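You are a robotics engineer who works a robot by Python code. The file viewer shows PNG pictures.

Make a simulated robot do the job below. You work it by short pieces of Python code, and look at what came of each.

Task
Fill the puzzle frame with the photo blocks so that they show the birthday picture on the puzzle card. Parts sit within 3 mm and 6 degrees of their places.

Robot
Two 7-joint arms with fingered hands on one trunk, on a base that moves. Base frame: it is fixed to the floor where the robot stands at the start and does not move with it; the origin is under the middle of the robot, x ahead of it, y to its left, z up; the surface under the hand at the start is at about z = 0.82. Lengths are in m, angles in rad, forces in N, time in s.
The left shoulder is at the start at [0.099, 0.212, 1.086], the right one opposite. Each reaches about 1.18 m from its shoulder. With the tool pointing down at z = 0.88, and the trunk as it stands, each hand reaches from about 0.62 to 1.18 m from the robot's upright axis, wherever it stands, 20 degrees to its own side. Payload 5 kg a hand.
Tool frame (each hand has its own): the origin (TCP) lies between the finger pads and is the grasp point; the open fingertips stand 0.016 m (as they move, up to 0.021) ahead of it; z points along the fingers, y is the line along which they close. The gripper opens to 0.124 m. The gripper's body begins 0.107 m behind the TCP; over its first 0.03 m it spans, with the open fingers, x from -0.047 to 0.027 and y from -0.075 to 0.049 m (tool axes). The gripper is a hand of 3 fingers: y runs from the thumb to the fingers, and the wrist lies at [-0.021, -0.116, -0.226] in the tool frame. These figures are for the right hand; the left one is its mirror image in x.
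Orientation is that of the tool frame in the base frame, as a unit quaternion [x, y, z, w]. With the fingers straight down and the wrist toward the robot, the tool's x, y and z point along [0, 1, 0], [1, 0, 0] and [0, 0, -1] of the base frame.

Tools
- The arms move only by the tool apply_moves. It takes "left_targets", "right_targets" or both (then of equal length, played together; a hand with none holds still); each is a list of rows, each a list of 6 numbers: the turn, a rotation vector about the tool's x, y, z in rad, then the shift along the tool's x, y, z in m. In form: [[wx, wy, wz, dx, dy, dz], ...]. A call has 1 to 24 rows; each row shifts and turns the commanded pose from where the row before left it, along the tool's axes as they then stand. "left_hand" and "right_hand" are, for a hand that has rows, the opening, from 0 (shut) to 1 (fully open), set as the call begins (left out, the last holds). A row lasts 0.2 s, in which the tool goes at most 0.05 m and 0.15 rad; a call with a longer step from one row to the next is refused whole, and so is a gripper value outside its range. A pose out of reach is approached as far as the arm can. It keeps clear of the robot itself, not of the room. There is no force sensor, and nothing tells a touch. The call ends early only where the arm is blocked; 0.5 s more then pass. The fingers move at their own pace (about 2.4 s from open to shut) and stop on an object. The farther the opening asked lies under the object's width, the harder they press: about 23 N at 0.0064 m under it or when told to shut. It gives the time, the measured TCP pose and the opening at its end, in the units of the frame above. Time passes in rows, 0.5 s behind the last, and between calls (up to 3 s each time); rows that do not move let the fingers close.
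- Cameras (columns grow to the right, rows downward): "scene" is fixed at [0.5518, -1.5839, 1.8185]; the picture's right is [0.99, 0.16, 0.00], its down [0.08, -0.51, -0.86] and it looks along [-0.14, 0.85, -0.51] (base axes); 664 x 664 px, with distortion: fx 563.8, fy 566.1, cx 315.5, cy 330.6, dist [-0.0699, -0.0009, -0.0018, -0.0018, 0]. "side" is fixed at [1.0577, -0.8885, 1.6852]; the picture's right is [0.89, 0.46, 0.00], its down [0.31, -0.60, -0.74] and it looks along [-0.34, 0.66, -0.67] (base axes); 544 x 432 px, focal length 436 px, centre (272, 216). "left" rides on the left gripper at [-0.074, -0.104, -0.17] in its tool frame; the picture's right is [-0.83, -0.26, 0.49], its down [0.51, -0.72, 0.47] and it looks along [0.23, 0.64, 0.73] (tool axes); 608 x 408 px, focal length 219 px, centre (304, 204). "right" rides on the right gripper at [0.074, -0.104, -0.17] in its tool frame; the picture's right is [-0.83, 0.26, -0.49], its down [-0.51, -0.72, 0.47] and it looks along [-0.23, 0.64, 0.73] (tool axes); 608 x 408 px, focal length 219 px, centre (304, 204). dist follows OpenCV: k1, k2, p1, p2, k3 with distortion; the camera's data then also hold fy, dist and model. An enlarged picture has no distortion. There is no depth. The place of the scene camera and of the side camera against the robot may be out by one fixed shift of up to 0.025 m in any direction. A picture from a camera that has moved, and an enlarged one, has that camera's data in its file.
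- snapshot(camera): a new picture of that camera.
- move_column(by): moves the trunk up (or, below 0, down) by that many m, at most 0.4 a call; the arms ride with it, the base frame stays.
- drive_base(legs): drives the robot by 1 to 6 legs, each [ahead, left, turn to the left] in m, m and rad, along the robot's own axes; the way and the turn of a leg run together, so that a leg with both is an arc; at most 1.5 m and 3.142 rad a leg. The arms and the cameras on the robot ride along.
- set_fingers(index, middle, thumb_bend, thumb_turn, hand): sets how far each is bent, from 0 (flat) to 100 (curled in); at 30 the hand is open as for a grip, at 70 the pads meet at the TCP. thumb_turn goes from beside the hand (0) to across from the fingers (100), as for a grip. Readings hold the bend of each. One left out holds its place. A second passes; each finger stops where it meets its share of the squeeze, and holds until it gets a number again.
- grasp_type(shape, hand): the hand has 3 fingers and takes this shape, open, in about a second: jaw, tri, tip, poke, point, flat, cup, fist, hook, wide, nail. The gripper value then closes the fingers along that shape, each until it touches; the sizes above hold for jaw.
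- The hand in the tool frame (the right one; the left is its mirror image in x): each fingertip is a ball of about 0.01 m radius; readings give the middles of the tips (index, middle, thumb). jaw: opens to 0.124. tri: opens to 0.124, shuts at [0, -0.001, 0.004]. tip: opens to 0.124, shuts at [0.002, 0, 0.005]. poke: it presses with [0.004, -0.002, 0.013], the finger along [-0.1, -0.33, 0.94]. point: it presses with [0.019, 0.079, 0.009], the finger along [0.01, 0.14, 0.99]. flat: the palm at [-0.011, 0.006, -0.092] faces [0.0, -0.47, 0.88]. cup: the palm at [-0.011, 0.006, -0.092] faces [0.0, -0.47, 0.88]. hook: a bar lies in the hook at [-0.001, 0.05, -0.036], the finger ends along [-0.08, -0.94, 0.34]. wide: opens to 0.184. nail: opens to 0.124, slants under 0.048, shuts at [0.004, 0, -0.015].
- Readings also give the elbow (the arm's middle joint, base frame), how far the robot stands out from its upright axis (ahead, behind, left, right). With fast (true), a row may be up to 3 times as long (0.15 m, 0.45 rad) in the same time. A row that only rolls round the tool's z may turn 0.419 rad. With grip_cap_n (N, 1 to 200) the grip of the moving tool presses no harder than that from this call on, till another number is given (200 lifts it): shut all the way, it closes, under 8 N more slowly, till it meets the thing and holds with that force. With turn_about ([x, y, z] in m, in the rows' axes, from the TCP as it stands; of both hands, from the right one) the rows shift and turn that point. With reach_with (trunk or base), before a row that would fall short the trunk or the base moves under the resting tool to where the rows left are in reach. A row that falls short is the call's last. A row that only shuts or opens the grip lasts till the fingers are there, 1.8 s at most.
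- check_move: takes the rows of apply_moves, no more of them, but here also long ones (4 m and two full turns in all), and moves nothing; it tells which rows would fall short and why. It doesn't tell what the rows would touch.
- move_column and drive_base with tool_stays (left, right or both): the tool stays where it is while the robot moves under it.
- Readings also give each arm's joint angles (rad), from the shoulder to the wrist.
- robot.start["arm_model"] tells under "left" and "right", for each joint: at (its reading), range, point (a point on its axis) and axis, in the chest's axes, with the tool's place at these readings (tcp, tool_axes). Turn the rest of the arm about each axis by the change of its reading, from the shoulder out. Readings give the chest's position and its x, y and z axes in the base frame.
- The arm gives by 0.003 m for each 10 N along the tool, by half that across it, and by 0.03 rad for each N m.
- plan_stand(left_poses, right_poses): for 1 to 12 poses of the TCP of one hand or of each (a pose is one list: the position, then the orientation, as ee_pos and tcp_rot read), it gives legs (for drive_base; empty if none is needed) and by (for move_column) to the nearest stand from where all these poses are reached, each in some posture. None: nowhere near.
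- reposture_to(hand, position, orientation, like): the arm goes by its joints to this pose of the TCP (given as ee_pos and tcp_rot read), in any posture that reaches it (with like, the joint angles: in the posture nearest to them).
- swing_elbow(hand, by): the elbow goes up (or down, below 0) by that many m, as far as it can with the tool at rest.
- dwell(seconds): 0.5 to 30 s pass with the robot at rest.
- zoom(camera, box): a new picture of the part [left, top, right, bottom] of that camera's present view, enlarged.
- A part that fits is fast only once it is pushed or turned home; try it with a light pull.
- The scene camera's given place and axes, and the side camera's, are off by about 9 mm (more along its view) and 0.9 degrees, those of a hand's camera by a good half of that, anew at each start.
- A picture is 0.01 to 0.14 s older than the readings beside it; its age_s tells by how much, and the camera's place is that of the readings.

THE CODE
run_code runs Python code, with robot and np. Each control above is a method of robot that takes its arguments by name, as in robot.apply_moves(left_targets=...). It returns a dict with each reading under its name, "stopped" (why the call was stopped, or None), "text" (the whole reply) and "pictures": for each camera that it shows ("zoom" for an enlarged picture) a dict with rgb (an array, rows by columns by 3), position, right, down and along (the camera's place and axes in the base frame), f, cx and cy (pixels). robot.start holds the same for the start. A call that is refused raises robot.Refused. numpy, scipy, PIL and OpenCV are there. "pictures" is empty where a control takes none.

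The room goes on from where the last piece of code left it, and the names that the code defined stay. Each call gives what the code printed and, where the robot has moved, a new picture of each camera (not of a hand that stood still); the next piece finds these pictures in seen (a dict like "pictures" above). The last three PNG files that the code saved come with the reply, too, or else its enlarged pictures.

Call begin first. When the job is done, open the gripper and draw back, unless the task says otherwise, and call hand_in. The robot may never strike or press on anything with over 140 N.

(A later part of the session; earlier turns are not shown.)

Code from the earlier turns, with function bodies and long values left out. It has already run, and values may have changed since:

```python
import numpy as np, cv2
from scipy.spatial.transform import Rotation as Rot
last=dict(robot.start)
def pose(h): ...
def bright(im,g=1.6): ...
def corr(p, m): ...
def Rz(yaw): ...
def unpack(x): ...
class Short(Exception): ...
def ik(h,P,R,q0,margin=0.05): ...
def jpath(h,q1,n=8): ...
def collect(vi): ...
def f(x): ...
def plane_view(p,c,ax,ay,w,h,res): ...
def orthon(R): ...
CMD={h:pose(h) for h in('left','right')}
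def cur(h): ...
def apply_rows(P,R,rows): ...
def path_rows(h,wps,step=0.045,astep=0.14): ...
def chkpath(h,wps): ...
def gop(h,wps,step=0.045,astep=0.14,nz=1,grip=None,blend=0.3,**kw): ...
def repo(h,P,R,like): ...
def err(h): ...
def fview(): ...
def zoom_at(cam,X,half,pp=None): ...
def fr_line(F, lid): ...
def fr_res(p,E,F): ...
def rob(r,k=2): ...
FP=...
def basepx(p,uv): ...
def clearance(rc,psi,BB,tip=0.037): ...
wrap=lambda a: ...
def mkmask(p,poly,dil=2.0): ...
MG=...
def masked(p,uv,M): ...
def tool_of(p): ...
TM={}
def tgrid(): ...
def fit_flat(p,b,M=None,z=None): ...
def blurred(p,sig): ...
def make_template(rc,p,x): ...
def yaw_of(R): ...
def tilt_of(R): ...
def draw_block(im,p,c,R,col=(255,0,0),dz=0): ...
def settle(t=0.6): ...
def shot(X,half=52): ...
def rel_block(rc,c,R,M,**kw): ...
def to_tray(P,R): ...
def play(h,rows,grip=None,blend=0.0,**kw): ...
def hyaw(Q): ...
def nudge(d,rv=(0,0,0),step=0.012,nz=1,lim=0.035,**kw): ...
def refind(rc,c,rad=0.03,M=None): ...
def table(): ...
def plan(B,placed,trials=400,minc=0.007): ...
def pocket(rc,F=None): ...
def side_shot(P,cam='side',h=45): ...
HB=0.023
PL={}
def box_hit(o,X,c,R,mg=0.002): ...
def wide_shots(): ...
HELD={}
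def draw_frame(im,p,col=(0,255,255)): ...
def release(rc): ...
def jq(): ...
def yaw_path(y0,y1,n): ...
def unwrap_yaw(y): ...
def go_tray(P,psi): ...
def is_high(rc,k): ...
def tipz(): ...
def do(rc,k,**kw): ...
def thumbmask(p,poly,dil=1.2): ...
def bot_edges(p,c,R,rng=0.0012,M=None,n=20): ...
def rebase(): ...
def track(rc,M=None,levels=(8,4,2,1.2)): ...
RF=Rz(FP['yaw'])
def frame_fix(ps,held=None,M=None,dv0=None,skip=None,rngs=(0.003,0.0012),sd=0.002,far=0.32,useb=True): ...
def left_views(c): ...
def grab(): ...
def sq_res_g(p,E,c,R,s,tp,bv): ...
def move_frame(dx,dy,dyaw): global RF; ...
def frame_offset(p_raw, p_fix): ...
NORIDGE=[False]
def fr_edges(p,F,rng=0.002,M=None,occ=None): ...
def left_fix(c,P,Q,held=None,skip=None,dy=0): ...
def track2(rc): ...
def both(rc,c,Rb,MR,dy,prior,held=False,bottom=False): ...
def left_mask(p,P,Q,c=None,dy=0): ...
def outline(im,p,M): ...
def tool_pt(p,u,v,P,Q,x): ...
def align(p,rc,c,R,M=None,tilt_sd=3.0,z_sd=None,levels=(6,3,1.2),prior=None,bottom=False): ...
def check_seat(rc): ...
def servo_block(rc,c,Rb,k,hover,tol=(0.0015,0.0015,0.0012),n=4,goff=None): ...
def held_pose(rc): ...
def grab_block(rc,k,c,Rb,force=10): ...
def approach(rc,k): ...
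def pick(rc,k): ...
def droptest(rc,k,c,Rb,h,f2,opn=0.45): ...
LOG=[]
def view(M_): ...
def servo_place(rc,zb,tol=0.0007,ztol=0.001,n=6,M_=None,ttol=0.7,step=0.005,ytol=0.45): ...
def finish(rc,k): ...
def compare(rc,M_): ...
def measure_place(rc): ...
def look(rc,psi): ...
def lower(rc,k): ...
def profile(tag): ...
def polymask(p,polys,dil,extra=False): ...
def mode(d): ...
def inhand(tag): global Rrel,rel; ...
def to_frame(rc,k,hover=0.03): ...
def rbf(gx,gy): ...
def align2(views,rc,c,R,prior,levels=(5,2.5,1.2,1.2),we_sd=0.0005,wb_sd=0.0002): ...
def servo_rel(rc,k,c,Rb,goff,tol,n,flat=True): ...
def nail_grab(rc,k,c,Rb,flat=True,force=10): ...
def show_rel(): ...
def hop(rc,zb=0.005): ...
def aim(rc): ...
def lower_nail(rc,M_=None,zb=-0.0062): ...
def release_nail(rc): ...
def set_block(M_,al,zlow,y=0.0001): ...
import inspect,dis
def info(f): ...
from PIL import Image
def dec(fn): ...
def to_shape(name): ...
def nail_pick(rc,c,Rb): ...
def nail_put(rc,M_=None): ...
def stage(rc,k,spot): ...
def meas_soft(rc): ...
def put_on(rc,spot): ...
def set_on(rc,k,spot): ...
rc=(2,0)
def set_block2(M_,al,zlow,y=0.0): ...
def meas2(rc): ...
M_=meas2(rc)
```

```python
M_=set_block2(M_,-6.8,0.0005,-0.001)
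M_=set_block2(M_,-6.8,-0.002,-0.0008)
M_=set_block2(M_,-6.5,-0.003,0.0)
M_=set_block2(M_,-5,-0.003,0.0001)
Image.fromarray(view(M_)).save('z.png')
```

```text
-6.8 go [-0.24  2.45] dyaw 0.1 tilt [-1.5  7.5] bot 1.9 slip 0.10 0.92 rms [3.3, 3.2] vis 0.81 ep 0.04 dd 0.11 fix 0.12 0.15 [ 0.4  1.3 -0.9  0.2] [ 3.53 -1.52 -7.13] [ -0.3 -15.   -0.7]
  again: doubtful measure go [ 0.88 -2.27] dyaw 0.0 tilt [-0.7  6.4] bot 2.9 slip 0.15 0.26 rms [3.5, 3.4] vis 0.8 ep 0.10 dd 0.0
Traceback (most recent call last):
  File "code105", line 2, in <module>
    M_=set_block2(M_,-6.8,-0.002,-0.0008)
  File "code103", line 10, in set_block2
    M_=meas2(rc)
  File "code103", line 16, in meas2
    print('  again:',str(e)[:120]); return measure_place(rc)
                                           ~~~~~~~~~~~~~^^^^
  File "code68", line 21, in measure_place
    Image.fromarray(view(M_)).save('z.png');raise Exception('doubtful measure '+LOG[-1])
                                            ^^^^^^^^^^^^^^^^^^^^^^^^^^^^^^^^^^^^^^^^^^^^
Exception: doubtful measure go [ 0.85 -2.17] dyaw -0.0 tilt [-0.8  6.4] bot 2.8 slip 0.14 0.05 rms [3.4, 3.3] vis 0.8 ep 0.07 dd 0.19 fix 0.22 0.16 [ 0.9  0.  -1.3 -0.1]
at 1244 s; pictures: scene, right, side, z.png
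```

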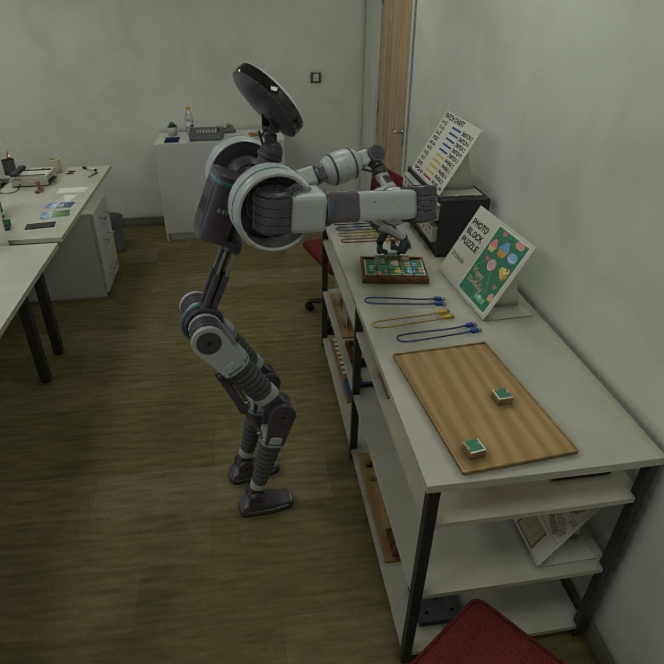

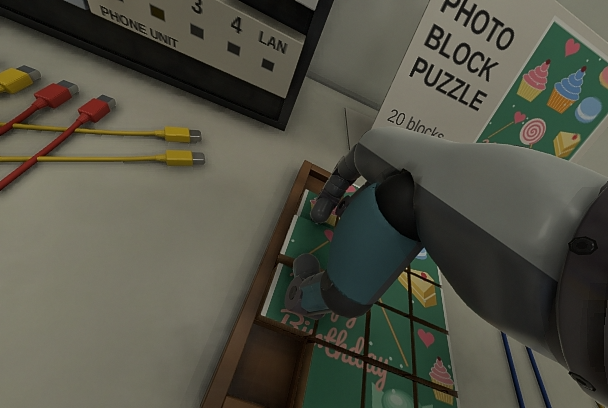

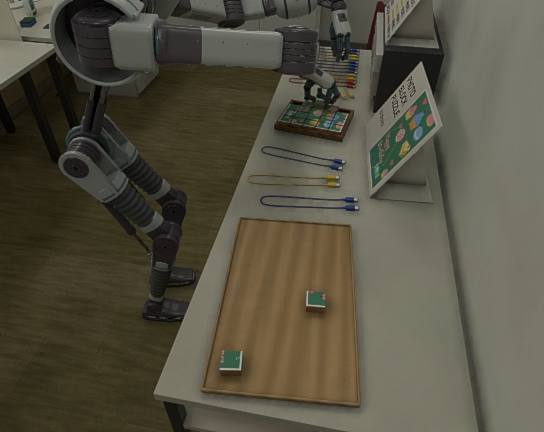

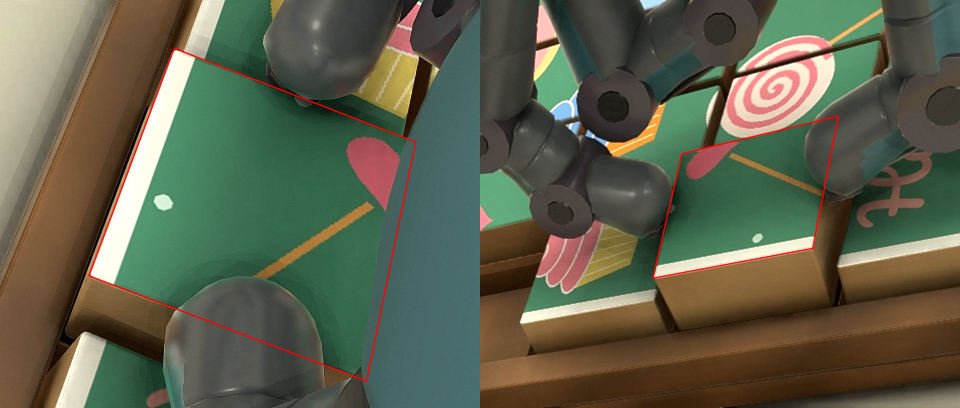

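```python
print(jq(),np.round((CMD['right'][0]-pose('right')[0])*1000,1))
print([np.round(j['range'],2) for j in (robot.start['arm_model']['right']['joints'] if 'joints' in robot.start['arm_model']['right'] else [])])
nudge([0,0,0.004],step=0.002); settle(0.5)
print(jq(),np.round((CMD['right'][0]-pose('right')[0])*1000,1))
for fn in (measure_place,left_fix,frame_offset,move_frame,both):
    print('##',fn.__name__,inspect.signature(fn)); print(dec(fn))
try: M_=measure_place(rc)
except Exception as e: print('exc')
print(LOG[-1])
Image.fromarray(np.zeros((8,8,3),np.uint8)).save('z.png')
```

```text
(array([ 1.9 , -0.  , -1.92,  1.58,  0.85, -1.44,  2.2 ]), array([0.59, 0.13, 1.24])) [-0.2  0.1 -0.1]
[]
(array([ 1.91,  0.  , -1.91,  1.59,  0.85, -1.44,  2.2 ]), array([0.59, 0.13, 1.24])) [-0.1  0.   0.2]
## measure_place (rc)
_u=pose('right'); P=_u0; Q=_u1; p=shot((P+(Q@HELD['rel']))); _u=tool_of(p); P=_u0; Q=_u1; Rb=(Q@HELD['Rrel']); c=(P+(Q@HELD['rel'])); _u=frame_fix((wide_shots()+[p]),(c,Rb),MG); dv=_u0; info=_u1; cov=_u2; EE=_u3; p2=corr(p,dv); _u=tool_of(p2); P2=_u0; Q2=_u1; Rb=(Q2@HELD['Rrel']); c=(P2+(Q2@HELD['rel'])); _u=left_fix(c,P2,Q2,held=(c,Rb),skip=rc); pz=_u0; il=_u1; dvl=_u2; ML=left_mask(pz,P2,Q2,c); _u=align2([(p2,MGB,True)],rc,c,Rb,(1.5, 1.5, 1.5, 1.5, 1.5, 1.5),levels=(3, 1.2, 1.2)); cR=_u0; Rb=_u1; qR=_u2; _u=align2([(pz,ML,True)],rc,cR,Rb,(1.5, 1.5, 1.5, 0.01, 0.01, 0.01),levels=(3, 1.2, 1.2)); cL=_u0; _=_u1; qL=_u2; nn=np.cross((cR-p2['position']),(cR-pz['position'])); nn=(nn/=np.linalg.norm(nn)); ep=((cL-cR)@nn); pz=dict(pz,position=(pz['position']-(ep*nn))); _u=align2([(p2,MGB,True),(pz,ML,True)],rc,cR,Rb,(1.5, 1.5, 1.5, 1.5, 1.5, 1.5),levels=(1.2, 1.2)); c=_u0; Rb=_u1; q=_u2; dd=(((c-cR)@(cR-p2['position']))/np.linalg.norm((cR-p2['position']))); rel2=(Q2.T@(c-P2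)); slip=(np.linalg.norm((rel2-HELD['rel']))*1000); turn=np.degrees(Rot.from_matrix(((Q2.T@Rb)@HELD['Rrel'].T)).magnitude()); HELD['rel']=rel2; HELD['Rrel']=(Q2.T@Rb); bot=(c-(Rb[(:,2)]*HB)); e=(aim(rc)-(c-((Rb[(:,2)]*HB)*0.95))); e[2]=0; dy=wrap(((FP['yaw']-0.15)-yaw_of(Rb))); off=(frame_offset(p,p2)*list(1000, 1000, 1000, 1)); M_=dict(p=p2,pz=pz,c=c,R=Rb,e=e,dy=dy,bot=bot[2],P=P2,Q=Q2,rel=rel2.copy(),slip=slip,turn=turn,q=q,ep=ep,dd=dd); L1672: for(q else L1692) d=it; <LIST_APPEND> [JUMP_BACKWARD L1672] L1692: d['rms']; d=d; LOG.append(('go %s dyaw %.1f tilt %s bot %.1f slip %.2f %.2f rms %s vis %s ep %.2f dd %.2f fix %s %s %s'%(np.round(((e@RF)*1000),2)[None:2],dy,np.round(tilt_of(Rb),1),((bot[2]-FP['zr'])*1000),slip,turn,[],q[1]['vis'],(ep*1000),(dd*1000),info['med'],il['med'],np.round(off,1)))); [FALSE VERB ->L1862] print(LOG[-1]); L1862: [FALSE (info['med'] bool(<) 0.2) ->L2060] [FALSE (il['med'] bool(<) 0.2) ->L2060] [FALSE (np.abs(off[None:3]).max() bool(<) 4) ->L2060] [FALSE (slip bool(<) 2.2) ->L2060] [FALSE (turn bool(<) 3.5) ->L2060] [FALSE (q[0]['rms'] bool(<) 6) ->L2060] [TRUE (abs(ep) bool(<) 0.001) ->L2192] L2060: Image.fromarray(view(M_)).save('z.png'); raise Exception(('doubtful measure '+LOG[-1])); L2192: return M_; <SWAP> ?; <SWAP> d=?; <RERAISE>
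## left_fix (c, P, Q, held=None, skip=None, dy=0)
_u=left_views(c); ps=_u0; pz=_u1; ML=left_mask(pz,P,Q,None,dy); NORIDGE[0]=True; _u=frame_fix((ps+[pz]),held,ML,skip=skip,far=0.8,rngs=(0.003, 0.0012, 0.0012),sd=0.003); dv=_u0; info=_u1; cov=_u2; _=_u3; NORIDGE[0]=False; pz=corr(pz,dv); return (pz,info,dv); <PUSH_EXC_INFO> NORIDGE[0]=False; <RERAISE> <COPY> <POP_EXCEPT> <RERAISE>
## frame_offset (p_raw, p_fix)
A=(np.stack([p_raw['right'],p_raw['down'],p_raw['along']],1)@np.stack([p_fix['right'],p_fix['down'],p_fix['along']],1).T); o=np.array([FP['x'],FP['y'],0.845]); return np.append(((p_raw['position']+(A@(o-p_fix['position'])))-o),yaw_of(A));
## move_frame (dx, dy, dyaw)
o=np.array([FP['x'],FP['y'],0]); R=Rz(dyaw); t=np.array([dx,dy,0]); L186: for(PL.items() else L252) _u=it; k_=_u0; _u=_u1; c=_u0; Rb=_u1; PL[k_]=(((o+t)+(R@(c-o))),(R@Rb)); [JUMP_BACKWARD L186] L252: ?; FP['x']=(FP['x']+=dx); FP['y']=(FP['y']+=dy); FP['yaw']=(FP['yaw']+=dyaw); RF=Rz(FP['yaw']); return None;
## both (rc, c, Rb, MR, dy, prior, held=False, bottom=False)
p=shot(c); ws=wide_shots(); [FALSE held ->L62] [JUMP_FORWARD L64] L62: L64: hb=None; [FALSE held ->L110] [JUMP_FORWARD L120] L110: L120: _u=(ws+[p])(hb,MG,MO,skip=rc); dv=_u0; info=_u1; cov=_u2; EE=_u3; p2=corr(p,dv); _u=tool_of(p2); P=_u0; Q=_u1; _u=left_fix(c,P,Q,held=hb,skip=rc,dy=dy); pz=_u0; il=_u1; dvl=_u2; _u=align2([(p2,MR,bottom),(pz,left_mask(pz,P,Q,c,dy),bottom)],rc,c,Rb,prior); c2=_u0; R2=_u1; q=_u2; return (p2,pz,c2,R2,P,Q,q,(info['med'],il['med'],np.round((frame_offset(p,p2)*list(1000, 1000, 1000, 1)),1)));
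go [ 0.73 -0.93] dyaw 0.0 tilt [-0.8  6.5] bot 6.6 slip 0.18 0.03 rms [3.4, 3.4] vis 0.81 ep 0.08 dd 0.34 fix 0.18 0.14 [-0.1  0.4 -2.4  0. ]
at 1245 s; pictures: scene, right, side, z.png
```

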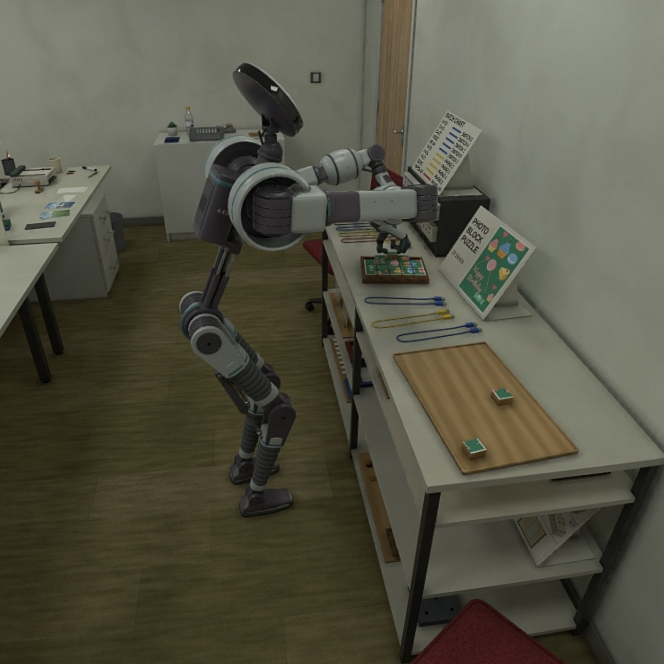

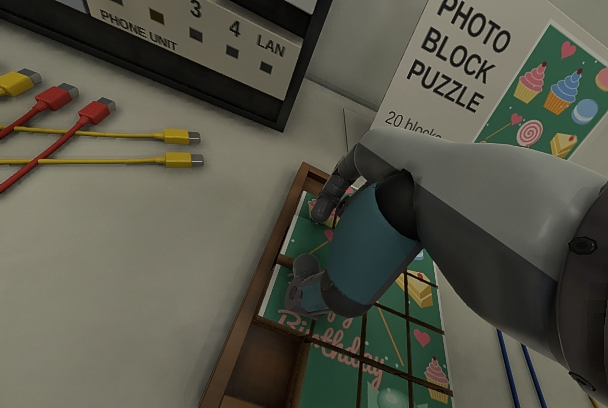

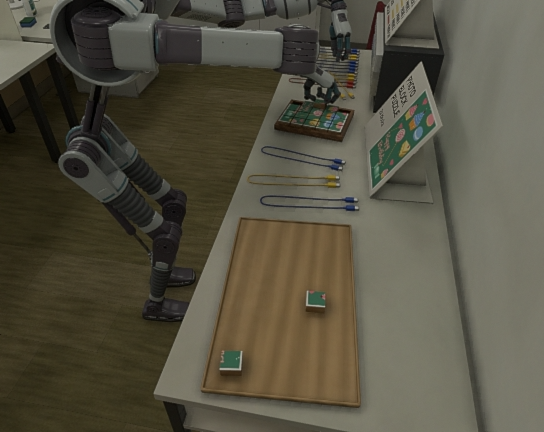

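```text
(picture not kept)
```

```python
print(dec(wide_shots)); print(dec(fr_edges)[:300]); print(dec(fr_line)); print(dec(draw_frame)); print(FP)
P,Q=pose('right'); p=shot(P+Q@HELD['rel']); P,Q=tool_of(p)
c=P+Q@HELD['rel']; Rb=Q@HELD['Rrel']
ws=wide_shots()+[p]
dv,info,cov,EE=frame_fix(ws,(c,Rb),MG)
print(info,np.round(dv*1000,2),np.round(np.sqrt(np.diag(cov))*1000,2))
ims=[]
for w in ws:
    q=corr(w,dv); im=bright(w['rgb']).copy(); draw_frame(im,q)
    for k_,(cc,RR) in PL.items(): draw_block(im,q,cc,RR)
    ims.append(im)
print([i.shape for i in ims])
while len(ims)%2: ims.append(ims[0]*0)
Image.fromarray(np.vstack([np.hstack(ims[i:i+2]) for i in range(0,len(ims),2)])).save('z.png')
```

```text
L34: for((list(20, 204, 324, 408),list(60, 90, 364, 294),list(250, 240, 500, 408)) else L96) b=it; <LIST_APPEND> [JUMP_BACKWARD L34] L96: corr(zz('right',b),m); b=b; return []; <SWAP> ?; <SWAP> b=?; <RERAISE>
E=_fr_edges(p,F,rng,M,occ); [FALSE NORIDGE[0] ->L96] [FALSE (rng bool(<) 0.002) ->L96] return E[(E[(:,0)] < 2)]; L96: return E;
_u=lid; kind=_u0; ax=_u1; i=_u2; [FALSE (kind bool(==) 0) ->L70] [FALSE (ax bool(==) 0) ->L46] [JUMP_FORWARD L54] L46: L54: return ((F['hx']*F['hy']),F['zt']); L70: [FALSE (kind bool(==) 1) ->L128] [FALSE (ax bool(==) 0) ->L104] [JUMP_FORWARD L112] L104: L112: return ((F['hx']*F['hy']),F['zb']); L128: return ((i*F['pitch']),F['zr']);
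R=Rz(FP['yaw']); c=np.array([FP['x'],FP['y'],FP['zr']]); s=FP['pitch']; L200: for(np.arange(-2.5,2.6) else L246) i=it; <LIST_APPEND> [JUMP_BACKWARD L200] L246: (((i*s),(-2*s)),((i*s),(2*s))); i=i; L288: for(range(-2,3) else L334) j=it; <LIST_APPEND> [JUMP_BACKWARD L288] L334: (((-2.5*s),(j*s)),((2.5*s),(j*s))); j=j; L348: for(([]+[]) else L674) _u=it; a=_u0; b=_u1; <LIST_APPEND> <LIST_APPEND> X=(lista+(0([listb,0])@R.T)); cv2.polylines(im,[np.round(((proj(p,X)-PIX0)*16)).astype(np.int32)],False,col,1,cv2.LINE_AA,4); [JUMP_BACKWARD L348] L674: np.array; return None; <SWAP> c; <SWAP> i=?; <RERAISE> <SWAP> ?; <SWAP> j=?; <RERAISE>
{'x': np.float64(0.5234305925023929), 'y': np.float64(0.5010975760879275), 'yaw': np.float64(7.978374806806098), 'zt': np.float64(0.8442606750166398), 'zr': np.float64(0.8452265668677066), 'hx': np.float64(0.128984160884351), 'hy': np.float64(0.10538085740119484), 'pitch': np.float64(0.04735874958066203), 'zb': np.float64(0.8232810132847022)}
{'n': [5, 68, 6, 0, 126], 'med': 0.14} [-3.49 -0.65  0.05  1.39 -2.01 -1.19] [1.34 1.58 1.04 0.45 0.37 0.26]
[(408, 608, 3), (408, 608, 3), (408, 608, 3), (408, 608, 3)]
at 1245 s; pictures: z.png
```

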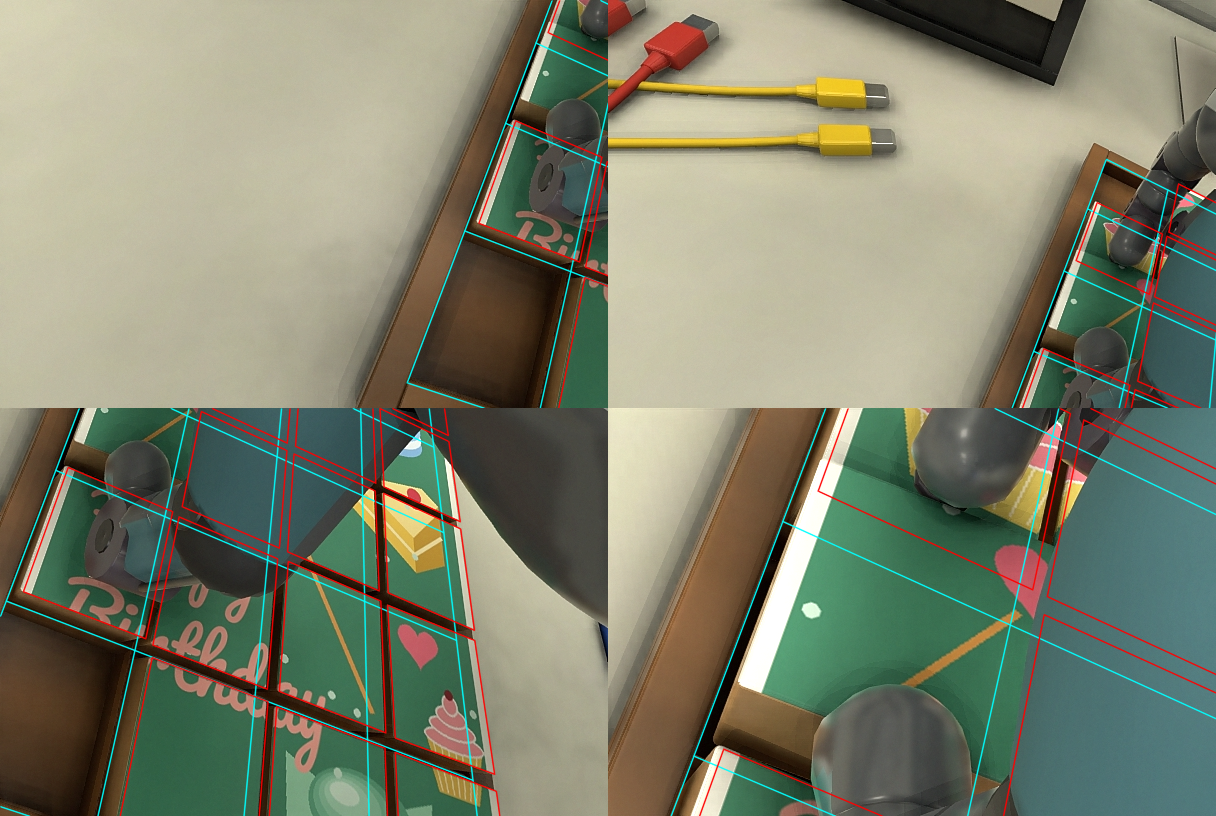

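```python
print(dec(align)[:200]); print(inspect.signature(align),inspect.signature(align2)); print(dec(align2)); print(dec(corr)); print(dec(masked))
print({k:np.round(((v[0]-pocket(k))@RF)[:2]*1000,2) for k,v in PL.items()})
print(type(TM[(3,0)]), [ (k,np.shape(v)) for k,v in TM[(3,0)].items()] if isinstance(TM[(3,0)],dict) else [np.shape(v) for v in TM[(3,0)]], list(TM.keys()))
print(dec(tgrid)); print(dec(make_template))
Image.fromarray(np.zeros((8,8,3),np.uint8)).save('z.png')
```

```text
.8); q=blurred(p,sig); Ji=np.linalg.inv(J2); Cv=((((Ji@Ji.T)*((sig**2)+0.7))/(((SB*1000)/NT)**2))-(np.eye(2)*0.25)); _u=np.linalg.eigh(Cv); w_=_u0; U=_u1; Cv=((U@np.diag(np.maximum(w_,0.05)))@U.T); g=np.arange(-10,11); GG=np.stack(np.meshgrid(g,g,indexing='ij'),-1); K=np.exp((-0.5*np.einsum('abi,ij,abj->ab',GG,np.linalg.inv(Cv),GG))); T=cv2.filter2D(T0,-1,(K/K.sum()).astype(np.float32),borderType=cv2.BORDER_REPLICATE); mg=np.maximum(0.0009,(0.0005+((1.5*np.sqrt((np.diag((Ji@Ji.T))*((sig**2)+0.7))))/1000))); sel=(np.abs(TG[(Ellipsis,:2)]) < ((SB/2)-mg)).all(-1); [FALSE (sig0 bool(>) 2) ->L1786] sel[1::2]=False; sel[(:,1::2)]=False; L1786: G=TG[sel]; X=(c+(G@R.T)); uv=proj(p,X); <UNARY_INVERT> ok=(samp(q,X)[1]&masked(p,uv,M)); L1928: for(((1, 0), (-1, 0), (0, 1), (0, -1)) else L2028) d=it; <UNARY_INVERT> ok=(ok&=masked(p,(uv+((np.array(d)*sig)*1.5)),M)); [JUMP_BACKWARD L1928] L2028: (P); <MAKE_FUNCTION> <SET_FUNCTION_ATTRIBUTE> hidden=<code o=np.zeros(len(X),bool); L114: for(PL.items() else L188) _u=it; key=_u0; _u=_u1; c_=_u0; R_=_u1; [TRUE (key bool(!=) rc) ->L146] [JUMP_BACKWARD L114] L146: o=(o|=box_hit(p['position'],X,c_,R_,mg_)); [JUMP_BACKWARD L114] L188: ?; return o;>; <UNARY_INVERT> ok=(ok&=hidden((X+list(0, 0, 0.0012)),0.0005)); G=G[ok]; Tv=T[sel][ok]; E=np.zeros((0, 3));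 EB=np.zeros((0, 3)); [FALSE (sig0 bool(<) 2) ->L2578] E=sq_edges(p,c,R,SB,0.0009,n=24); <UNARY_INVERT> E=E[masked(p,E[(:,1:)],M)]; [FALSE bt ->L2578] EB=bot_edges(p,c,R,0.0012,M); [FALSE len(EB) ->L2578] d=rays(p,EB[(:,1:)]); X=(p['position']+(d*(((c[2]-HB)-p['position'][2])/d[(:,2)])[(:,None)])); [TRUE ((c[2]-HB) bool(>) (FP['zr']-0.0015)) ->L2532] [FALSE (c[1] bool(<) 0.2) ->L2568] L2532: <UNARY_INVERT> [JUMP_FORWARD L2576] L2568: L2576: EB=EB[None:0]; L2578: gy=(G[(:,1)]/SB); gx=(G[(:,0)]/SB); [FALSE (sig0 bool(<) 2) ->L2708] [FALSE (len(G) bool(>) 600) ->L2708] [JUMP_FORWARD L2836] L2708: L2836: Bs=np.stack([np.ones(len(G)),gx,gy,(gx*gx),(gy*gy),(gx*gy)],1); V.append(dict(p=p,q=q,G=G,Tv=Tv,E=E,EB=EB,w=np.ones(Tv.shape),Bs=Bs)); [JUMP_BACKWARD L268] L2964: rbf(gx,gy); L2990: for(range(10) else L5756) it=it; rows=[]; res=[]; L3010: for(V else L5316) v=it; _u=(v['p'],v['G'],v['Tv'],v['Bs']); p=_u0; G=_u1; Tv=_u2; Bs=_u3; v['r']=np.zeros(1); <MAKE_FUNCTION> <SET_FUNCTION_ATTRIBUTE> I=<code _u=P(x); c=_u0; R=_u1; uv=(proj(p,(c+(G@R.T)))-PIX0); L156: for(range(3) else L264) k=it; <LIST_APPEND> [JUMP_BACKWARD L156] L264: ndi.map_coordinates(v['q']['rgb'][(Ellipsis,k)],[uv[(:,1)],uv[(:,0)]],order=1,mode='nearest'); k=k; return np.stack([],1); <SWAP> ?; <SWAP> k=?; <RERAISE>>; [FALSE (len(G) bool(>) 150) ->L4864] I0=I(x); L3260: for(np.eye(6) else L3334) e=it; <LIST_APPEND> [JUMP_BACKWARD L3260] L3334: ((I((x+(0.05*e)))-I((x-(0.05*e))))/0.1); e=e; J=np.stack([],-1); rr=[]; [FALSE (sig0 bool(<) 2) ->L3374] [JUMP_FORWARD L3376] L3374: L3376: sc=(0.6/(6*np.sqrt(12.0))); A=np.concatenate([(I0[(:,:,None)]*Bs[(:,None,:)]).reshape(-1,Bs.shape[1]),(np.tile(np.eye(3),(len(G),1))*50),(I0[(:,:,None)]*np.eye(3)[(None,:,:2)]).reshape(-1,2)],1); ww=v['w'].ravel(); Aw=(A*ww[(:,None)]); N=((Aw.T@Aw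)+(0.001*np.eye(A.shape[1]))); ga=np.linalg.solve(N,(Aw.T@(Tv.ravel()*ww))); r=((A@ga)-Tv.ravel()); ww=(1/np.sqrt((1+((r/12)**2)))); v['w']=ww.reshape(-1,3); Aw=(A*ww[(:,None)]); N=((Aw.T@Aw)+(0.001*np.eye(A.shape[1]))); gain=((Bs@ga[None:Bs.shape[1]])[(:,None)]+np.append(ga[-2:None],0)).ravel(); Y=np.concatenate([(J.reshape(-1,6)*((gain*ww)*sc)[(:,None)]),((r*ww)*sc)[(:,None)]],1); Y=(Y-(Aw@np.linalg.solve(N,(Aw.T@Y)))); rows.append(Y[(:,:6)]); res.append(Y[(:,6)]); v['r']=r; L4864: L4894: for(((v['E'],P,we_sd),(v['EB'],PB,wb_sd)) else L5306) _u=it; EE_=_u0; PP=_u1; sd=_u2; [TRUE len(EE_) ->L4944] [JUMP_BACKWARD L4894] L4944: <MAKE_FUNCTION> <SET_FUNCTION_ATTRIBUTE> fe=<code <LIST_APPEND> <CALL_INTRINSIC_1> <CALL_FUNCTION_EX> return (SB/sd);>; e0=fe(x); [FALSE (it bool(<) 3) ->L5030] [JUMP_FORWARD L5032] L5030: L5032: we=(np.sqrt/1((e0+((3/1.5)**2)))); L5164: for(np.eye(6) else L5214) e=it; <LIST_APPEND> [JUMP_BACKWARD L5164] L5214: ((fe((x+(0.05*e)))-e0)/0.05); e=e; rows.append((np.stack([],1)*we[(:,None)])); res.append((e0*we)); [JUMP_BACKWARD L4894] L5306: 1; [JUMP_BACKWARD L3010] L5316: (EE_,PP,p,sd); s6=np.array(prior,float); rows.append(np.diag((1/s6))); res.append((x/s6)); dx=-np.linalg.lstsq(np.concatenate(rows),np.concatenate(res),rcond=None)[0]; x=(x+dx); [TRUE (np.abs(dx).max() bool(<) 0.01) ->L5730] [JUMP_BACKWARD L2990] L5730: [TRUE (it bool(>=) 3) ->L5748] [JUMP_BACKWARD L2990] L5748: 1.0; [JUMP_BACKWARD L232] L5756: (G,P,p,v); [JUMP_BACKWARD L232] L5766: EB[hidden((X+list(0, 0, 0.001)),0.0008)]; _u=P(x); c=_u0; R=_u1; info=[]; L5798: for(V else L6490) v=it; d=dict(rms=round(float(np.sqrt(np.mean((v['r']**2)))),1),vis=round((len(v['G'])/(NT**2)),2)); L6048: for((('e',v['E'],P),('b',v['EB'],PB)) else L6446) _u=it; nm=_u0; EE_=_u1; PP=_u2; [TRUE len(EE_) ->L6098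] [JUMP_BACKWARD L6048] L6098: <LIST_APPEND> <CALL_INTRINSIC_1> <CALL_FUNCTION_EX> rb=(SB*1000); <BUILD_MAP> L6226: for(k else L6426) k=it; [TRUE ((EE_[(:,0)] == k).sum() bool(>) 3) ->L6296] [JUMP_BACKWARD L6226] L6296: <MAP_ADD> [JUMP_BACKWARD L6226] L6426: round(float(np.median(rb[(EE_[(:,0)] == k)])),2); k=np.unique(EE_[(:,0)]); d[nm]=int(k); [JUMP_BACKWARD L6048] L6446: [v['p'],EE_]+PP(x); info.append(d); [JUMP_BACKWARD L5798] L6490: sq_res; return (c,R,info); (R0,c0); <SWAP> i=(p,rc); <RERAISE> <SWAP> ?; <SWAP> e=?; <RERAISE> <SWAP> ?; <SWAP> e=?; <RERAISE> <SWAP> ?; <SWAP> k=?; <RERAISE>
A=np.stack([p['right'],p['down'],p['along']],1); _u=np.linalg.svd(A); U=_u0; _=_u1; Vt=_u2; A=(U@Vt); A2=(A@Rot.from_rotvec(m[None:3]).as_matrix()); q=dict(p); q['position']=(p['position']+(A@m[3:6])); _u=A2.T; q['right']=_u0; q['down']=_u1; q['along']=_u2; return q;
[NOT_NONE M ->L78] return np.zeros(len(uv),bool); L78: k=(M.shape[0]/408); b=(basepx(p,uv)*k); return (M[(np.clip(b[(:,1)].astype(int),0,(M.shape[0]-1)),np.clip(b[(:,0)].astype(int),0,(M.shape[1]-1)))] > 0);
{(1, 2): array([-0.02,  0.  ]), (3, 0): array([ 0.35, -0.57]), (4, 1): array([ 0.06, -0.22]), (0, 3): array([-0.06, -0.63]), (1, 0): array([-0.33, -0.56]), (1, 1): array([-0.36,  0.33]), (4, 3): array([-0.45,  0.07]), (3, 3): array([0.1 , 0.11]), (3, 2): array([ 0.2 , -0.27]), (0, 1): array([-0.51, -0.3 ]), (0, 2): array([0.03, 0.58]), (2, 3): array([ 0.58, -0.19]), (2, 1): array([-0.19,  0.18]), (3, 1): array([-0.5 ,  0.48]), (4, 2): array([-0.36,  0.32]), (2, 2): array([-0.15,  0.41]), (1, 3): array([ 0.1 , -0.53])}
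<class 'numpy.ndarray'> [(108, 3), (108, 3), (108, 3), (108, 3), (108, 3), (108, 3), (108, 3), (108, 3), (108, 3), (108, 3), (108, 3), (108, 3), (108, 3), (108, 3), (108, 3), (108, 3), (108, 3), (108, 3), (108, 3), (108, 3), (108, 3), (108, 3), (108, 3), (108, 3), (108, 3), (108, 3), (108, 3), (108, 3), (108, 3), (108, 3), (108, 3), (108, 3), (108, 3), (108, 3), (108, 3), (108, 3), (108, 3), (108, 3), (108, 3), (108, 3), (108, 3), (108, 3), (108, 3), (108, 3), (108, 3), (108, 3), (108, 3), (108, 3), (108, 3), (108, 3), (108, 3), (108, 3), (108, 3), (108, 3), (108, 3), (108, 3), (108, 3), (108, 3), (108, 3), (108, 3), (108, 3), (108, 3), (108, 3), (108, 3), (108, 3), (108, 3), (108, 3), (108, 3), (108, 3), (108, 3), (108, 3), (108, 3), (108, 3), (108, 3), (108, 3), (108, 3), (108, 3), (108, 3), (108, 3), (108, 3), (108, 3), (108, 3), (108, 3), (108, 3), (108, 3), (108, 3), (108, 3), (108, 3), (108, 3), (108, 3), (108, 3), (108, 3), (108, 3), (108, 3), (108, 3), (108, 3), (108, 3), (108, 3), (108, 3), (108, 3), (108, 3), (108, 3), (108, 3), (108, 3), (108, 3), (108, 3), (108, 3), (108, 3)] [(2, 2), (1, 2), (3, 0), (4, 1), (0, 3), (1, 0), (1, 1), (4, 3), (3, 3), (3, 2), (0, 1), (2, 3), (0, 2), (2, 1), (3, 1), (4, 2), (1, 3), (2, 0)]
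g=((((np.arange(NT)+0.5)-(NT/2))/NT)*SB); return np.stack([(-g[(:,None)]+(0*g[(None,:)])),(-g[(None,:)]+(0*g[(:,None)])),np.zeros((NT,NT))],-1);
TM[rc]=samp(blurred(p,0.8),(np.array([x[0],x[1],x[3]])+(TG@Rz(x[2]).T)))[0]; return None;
at 1245 s; pictures: z.png
```

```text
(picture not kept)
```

```python
A=np.stack([p['right'],p['down'],p['along']],1)
for sy in (-0.002,-0.001,0,0.001,0.002):
    d0=dv.copy(); d0[3:]+=A.T@(RF@np.array([0,sy,0]))
    d1,inf,cov,EE=frame_fix(ws,(c,Rb),MG,dv0=d0,rngs=(0.0012,0.0012,0.0008))
    p2=corr(p,d1); P2,Q2=tool_of(p2)
    print(sy,inf,np.round(d1*1000,1),np.round(((P2+Q2@HELD['rel']-pocket(rc))@RF)*1000,2))
for key,wi in (((3,0),2),((3,0),0),((3,1),2),((4,1),2),((3,2),2),((4,2),2),((3,3),2),((2,3),2),((1,0),3)):
    q=corr(ws[wi],dv); cc,RR=PL[key]
    try:
        c2,R2,inf=align2([(q,MG,False)],key,cc,RR,(3,3,0.01,0.01,0.01,1),levels=(5,2.5,1.2))
        print(key,wi,np.round(((c2-cc)@RF)*1000,2),inf)
    except Exception as e: print(key,e)
Image.fromarray(np.zeros((8,8,3),np.uint8)).save('z.png')
```

```text
-0.002 {'n': [5, 67, 5, 0, 110], 'med': 0.11} [-3.4 -0.5 -0.3  1.3 -2.  -1.2] [ -0.51   3.35 874.5 ]
-0.001 {'n': [5, 66, 5, 0, 107], 'med': 0.12} [-3.4 -0.4 -0.2  1.3 -2.  -1.2] [ -0.49   3.34 874.49]
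0 {'n': [5, 66, 5, 0, 108], 'med': 0.11} [-3.4 -0.4 -0.3  1.3 -2.  -1.2] [ -0.5    3.34 874.49]
0.001 {'n': [5, 67, 5, 0, 108], 'med': 0.11} [-3.4 -0.4 -0.3  1.3 -2.  -1.2] [ -0.51   3.34 874.5 ]
0.002 {'n': [5, 68, 6, 0, 106], 'med': 0.11} [-3.4 -0.3 -0.2  1.3 -2.  -1.2] [ -0.46   3.34 874.45]
(3, 0) 2 [0.12 1.1  0.  ] [{'rms': 3.2, 'vis': 0.34, 'e': {1: 0.19, 2: 0.08}}]
(3, 0) 0 [0.11 1.09 0.  ] [{'rms': 3.1, 'vis': 0.34, 'e': {0: 0.09, 1: 0.2, 2: 0.1}}]
(3, 1) 2 [0.03 0.69 0.  ] [{'rms': 2.1, 'vis': 0.3, 'e': {2: -0.01, 3: 0.03}}]
(4, 1) 2 [-0.13  0.72  0.  ] [{'rms': 1.1, 'vis': 0.71, 'e': {0: 0.08, 1: 0.13, 3: 0.11}}]
(3, 2) 2 [-0.08  0.66  0.  ] [{'rms': 1.5, 'vis': 0.85, 'e': {0: 0.06, 1: 0.05, 2: 0.01, 3: -0.06}}]
(4, 2) 2 [-0.09  0.5   0.  ] [{'rms': 1.3, 'vis': 0.47, 'e': {0: 0.02, 1: 0.11, 3: -0.0}}]
(3, 3) 2 [0.   0.12 0.  ] [{'rms': 2.4, 'vis': 0.89, 'e': {0: -0.0, 1: 0.22, 2: 0.02}}]
(2, 3) 2 [0.08 0.56 0.  ] [{'rms': 1.8, 'vis': 0.86, 'e': {0: -0.12, 1: 0.05, 2: -0.01}}]
(1, 0) 3 [0.63 1.14 0.  ] [{'rms': 8.6, 'vis': 0.32, 'e': {1: 0.2, 3: 0.04}}]
at 1245 s; pictures: z.png
```

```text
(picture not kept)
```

```python
_fr_edges2=fr_edges
NOLEFT=[False]
def fr_edges(p,F,rng=0.002,M=None,occ=None):
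    E=_fr_edges2(p,F,rng,M,occ)
    if NOLEFT[0] and not NORIDGE[0] and len(E):
        E=E[~((E[:,0]<2)&(E[:,1]==1)&(E[:,2]>0))]
    return E
import collections
d1,inf,cov,EE=frame_fix(ws,(c,Rb),MG)
for w,E in EE: print(collections.Counter(map(tuple,E[:,:3].tolist())), np.round(np.median(fr_res(corr(w,d1),E,FP))*1000,2))
NOLEFT[0]=True
d1,inf,cov,EE=frame_fix(ws,(c,Rb),MG,rngs=(0.003,0.0012,0.0012))
p2=corr(p,d1); P2,Q2=tool_of(p2)
print(inf,np.round(d1*1000,1),np.round(np.sqrt(np.diag(cov))*1000,2),np.round(((P2+Q2@HELD['rel']-pocket(rc))@RF)*1000,2))
NOLEFT[0]=False
for w,E in [(w,fr_edges(corr(w,d1),FP,0.003,MG,None)) for w in ws]:
    r=fr_res(corr(w,d1),E,FP)
    for key in set(map(tuple,E[:,:3].tolist())):
        s=(E[:,:3]==key).all(1); print('   ',key,s.sum(),np.round(np.median(r[s])*1000,2),end=';')
    print()
NOLEFT[0]=True
for key,wi in (((3,0),2),((3,1),2),((4,1),2),((3,2),2),((4,2),2),((3,3),2),((2,3),2),((1,0),3)):
    q=corr(ws[wi],d1); cc,RR=PL[key]
    c2,R2,inf=align2([(q,MG,False)],key,cc,RR,(3,3,0.01,0.01,0.01,1),levels=(5,2.5,1.2))
    print(key,wi,np.round(((c2-cc)@RF)*1000,2),inf[0]['rms'])
M_=meas2(rc); print(LOG[-1])
q=M_['p']; im=bright(q['rgb']).copy(); draw_frame(im,q)
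for k_,(cc,RR) in PL.items(): draw_block(im,q,cc,RR)
draw_block(im,q,M_['c'],M_['R'],(255,255,0)); draw_block(im,q,M_['c'],M_['R'],(255,0,255),HB)
q=M_['pz']; im2=bright(q['rgb']).copy(); draw_frame(im2,q)
for k_,(cc,RR) in PL.items(): draw_block(im2,q,cc,RR)
draw_block(im2,q,M_['c'],M_['R'],(255,255,0)); draw_block(im2,q,M_['c'],M_['R'],(255,0,255),HB)
Image.fromarray(cv2.resize(np.hstack([im[:,:400],im2[:,100:560]]),None,fx=1.7,fy=1.7,interpolation=cv2.INTER_CUBIC)).save('z.png')
```

```text
Counter({(1.0, 1.0, 1.0): 27, (2.0, 0.0, -1.5): 4}) -0.06
Counter({(1.0, 1.0, 1.0): 22, (0.0, 0.0, 1.0): 5}) 0.03
Counter({(1.0, 1.0, 1.0): 6, (2.0, 0.0, -1.5): 2, (0.0, 1.0, -1.0): 1}) -0.09
Counter({(1.0, 1.0, 1.0): 12}) -0.1
{'n': [6, 1, 4, 0, 125], 'med': 0.08} [-0.2  1.   0.1  2.1 -0.4 -0.1] [1.45 1.69 1.1  0.4  0.44 0.29] [ -0.14   1.87 873.46]
    (1.0, 1.0, 1.0) 26 -1.44;    (2.0, 0.0, -1.5) 2 -0.2;
    (2.0, 1.0, 1.0) 2 -2.0;    (0.0, 0.0, 1.0) 6 0.01;    (1.0, 1.0, 1.0) 22 -1.35;
    (1.0, 1.0, 1.0) 5 -1.36;    (0.0, 1.0, -1.0) 19 2.47;    (2.0, 0.0, -1.5) 4 -0.45;
    (2.0, 1.0, 1.0) 1 -1.6;    (1.0, 1.0, 1.0) 10 -1.49;
(3, 0) 2 [ 0.24 -0.13 -0.  ] 2.9
(3, 1) 2 [ 0.15 -0.08 -0.  ] 1.8
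(4, 1) 2 [ 0.08 -0.08 -0.  ] 1.0
(3, 2) 2 [ 0.03  0.16 -0.  ] 1.5
(4, 2) 2 [ 0.16 -0.03 -0.  ] 1.1
(3, 3) 2 [ 0.11 -0.1  -0.  ] 2.1
(2, 3) 2 [-0.08  0.18 -0.  ] 1.8
(1, 0) 3 [ 0.32 -0.1  -0.  ] 8.5
go [0.25 0.63] dyaw 0.1 tilt [-0.7  6.8] bot 5.5 slip 0.11 0.42 rms [3.3, 3.2] vis 0.81 ep 0.02 dd 0.21 fix 0.08 0.15 [-1.   1.7 -1.1  0. ]
at 1245 s; pictures: z.png
```

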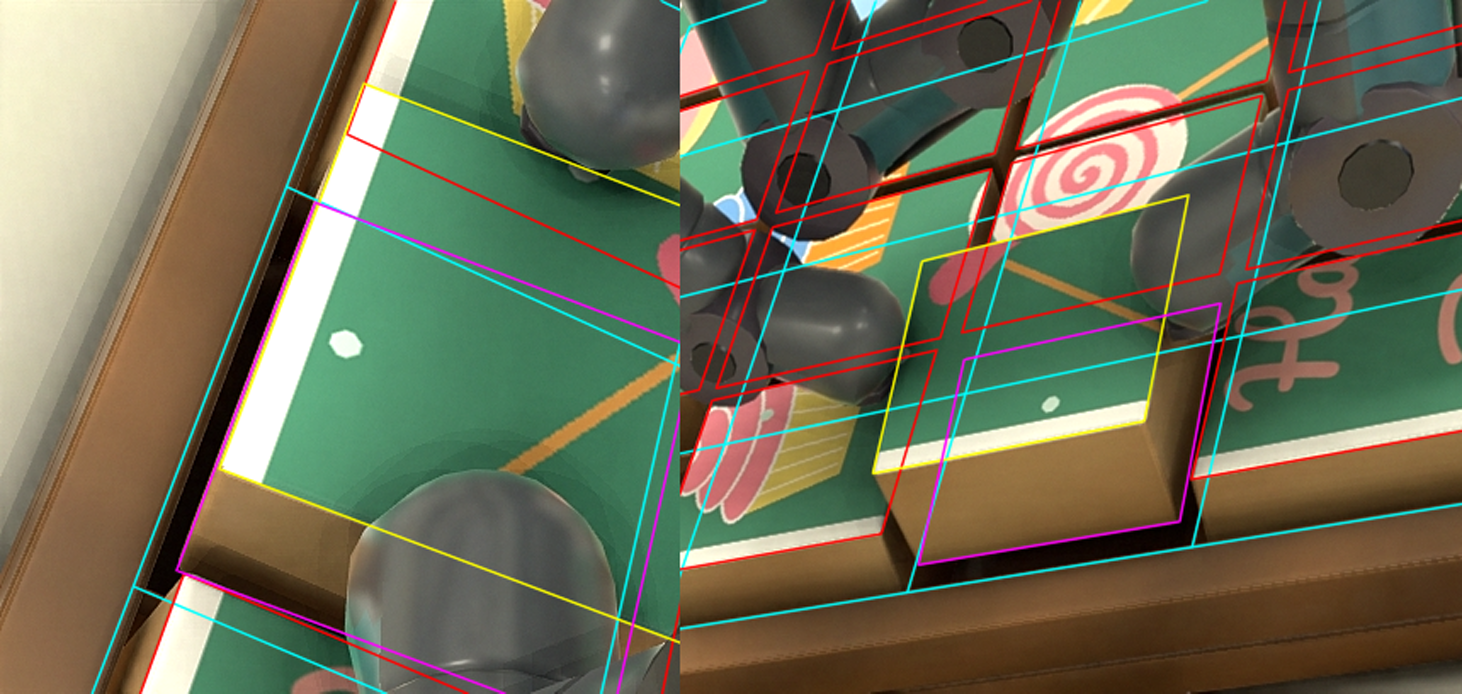

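```python
M_=set_block2(M_,-6.8,0.001,-0.0008)
M_=set_block2(M_,-6.8,-0.001,-0.0008)
M_=set_block2(M_,-6.5,-0.003,-0.0003)
Image.fromarray(view(M_)).save('z.png')
```

```text
-6.8 go [-0.45  0.42] dyaw -0.4 tilt [-0.8  6.8] bot 3.0 slip 0.10 0.03 rms [3.4, 3.2] vis 0.81 ep -0.00 dd 0.13 fix 0.08 0.15 [-0.3  1.3  0.9  0.1] [ 3.54 -1.54 -7.15] [ -0.2 -15.1  -0.7]
-6.8 go [0.01 0.35] dyaw 0.0 tilt [-1.   6.8] bot 1.7 slip 0.04 0.12 rms [3.3, 3.3] vis 0.8 ep 0.02 dd 0.22 fix 0.05 0.17 [-0.7  0.9 -1.2  0. ] [ 3.55 -1.54 -7.12] [ -0.2 -15.2  -0.8]
  again: doubtful measure go [ 1.15 -2.1 ] dyaw -0.3 tilt [4.7 8.6] bot 0.8 slip 1.36 6.18 rms [3.5, 22.7] vis 0.83 ep 0.05 dd -0
Traceback (most recent call last):
  File "code111", line 3, in <module>
    M_=set_block2(M_,-6.5,-0.003,-0.0003)
  File "code103", line 10, in set_block2
    M_=meas2(rc)
  File "code103", line 16, in meas2
    print('  again:',str(e)[:120]); return measure_place(rc)
                                           ~~~~~~~~~~~~~^^^^
  File "code68", line 21, in measure_place
    Image.fromarray(view(M_)).save('z.png');raise Exception('doubtful measure '+LOG[-1])
                                            ^^^^^^^^^^^^^^^^^^^^^^^^^^^^^^^^^^^^^^^^^^^^
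Exception: doubtful measure go [ 1.27 -3.04] dyaw -0.3 tilt [2.3 6.5] bot 2.1 slip 1.91 3.21 rms [6.0, 3.9] vis 0.82 ep -0.36 dd -2.01 fix 0.17 0.16 [-0.7  0.1 -0.4  0. ]
at 1249 s; pictures: scene, right, side, z.png
```

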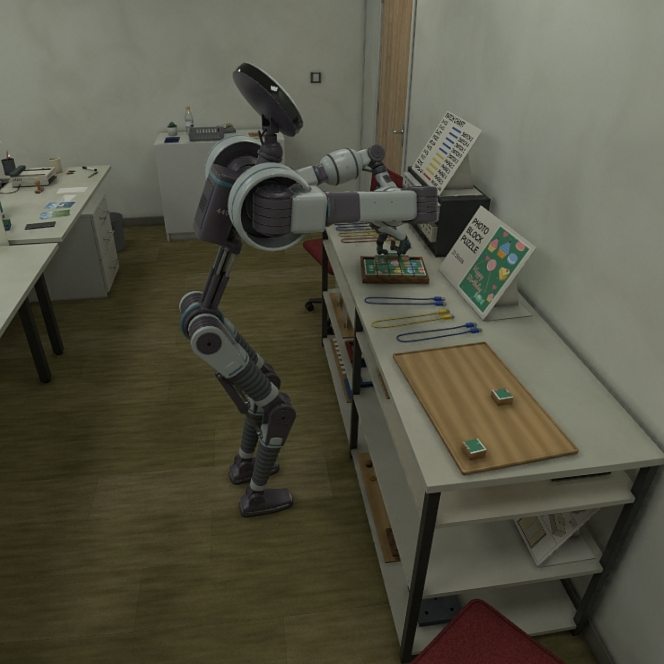

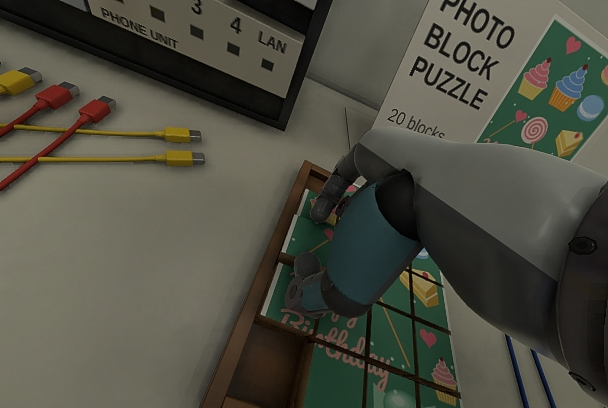

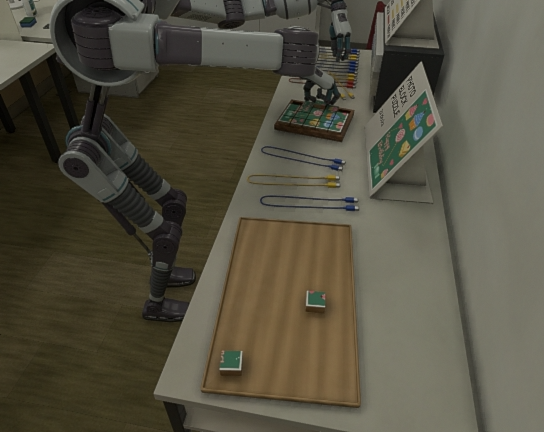

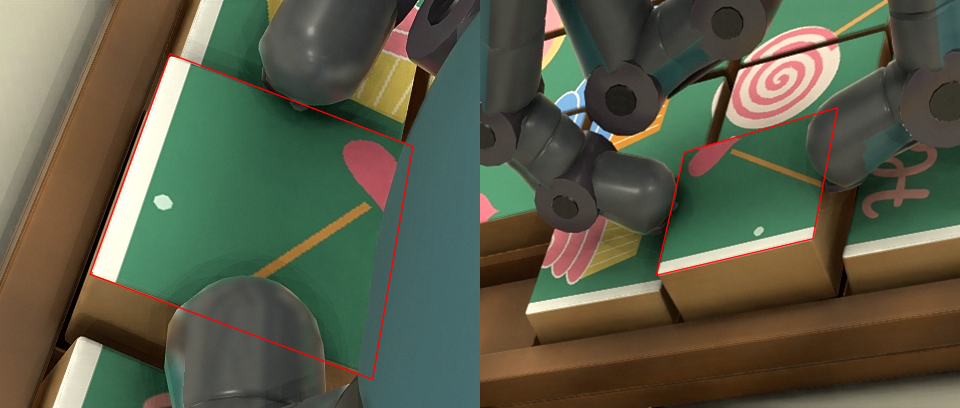

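```python
print(jq(),np.round((CMD['right'][0]-pose('right')[0])*1000,1),last['right_grip_width'],last['right_fingertips'])
def meas3(rc,n=3):
    for i in range(n):
        try: return measure_place(rc)
        except Exception as e: print('  again:',str(e)[:190])
    raise Exception('no measure')
try: M_=meas3(rc); print(LOG[-1],*show_rel())
except Exception as e: print(e)
cc=pocket(rc)+[0,0,FP['zr']]
a=zoom_at('right',cc+RF@np.array([-0.015,0.015,0.005]),28)
print(type(a), dec(zoom_at), dec(left_views))
b=zoom_at('left',cc+RF@np.array([0,0.02,0.005]),50)
Image.fromarray(np.hstack([bright(a['rgb'],1.9),bright(b['rgb'],1.9)])).save('z.png')
```

```text
(array([ 1.9 ,  0.  , -1.92,  1.59,  0.84, -1.44,  2.21]), array([0.59, 0.13, 1.23])) [ 0.  -0.2  0.2] 0.0348 [[0.0044, 0.0285, -0.0141], [-0.0134, -0.0028, -0.07], [0.0025, -0.0294, -0.0171]]
  again: doubtful measure go [ 1.79 -2.04] dyaw -0.2 tilt [5.6 9.1] bot 1.3 slip 1.52 4.25 rms [4.0, 22.9] vis 0.82 ep 0.28 dd -0.74 fix 0.14 0.09 [-0.6  0.  -0.5  0. ]
  again: doubtful measure go [ 1.29 -3.05] dyaw -0.3 tilt [2.3 6.5] bot 2.1 slip 1.53 4.26 rms [6.1, 3.9] vis 0.82 ep -0.41 dd -1.66 fix 0.13 0.16 [-0.7  0.  -0.4  0. ]
go [ 1.28 -3.05] dyaw -0.3 tilt [2.3 6.5] bot 2.2 slip 0.04 0.02 rms [5.9, 4.0] vis 0.82 ep -0.37 dd -2.22 fix 0.15 0.16 [-0.6  0.1 -0.4  0. ] [ 4.16 -1.53 -9.31] [  3.2 -15.   -0.7]
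<class 'dict'> [NOT_NONE pp ->L64] pp=corr(snap(cam),MOUNT[cam]); L64: _u=proj(pp,X)[0]; u=_u0; v=_u1; hw=half; hh=((half*408)/608); u=np.clip(u,hw,(608-hw)); v=np.clip(v,hh,(408-hh)); return corr(zz(cam,[(u-hw),(v-hh),(u+hw),(v+hh)]),MOUNT[cam]); pp=corr(snap('left'),MOUNT['left']); F0=np.array([FP['x'],FP['y'],0.84]); L152: for(((0.075, 0.03, 68), (-0.07, -0.0, 80)) else L256) _u=it; dx=_u0; dy=_u1; hw=_u2; <LIST_APPEND> [JUMP_BACKWARD L152] L256: zoom_at('left',(F0+(RF@np.array([dx,dy,0]))),hw,pp); ps=[]; dy=dy; dx=dx; hw=hw; return (ps,zoom_at('left',c,51,pp)); <SWAP> ?; <SWAP> hw=?; dy=?; dx=?; <RERAISE>
at 1249 s; pictures: z.png
```

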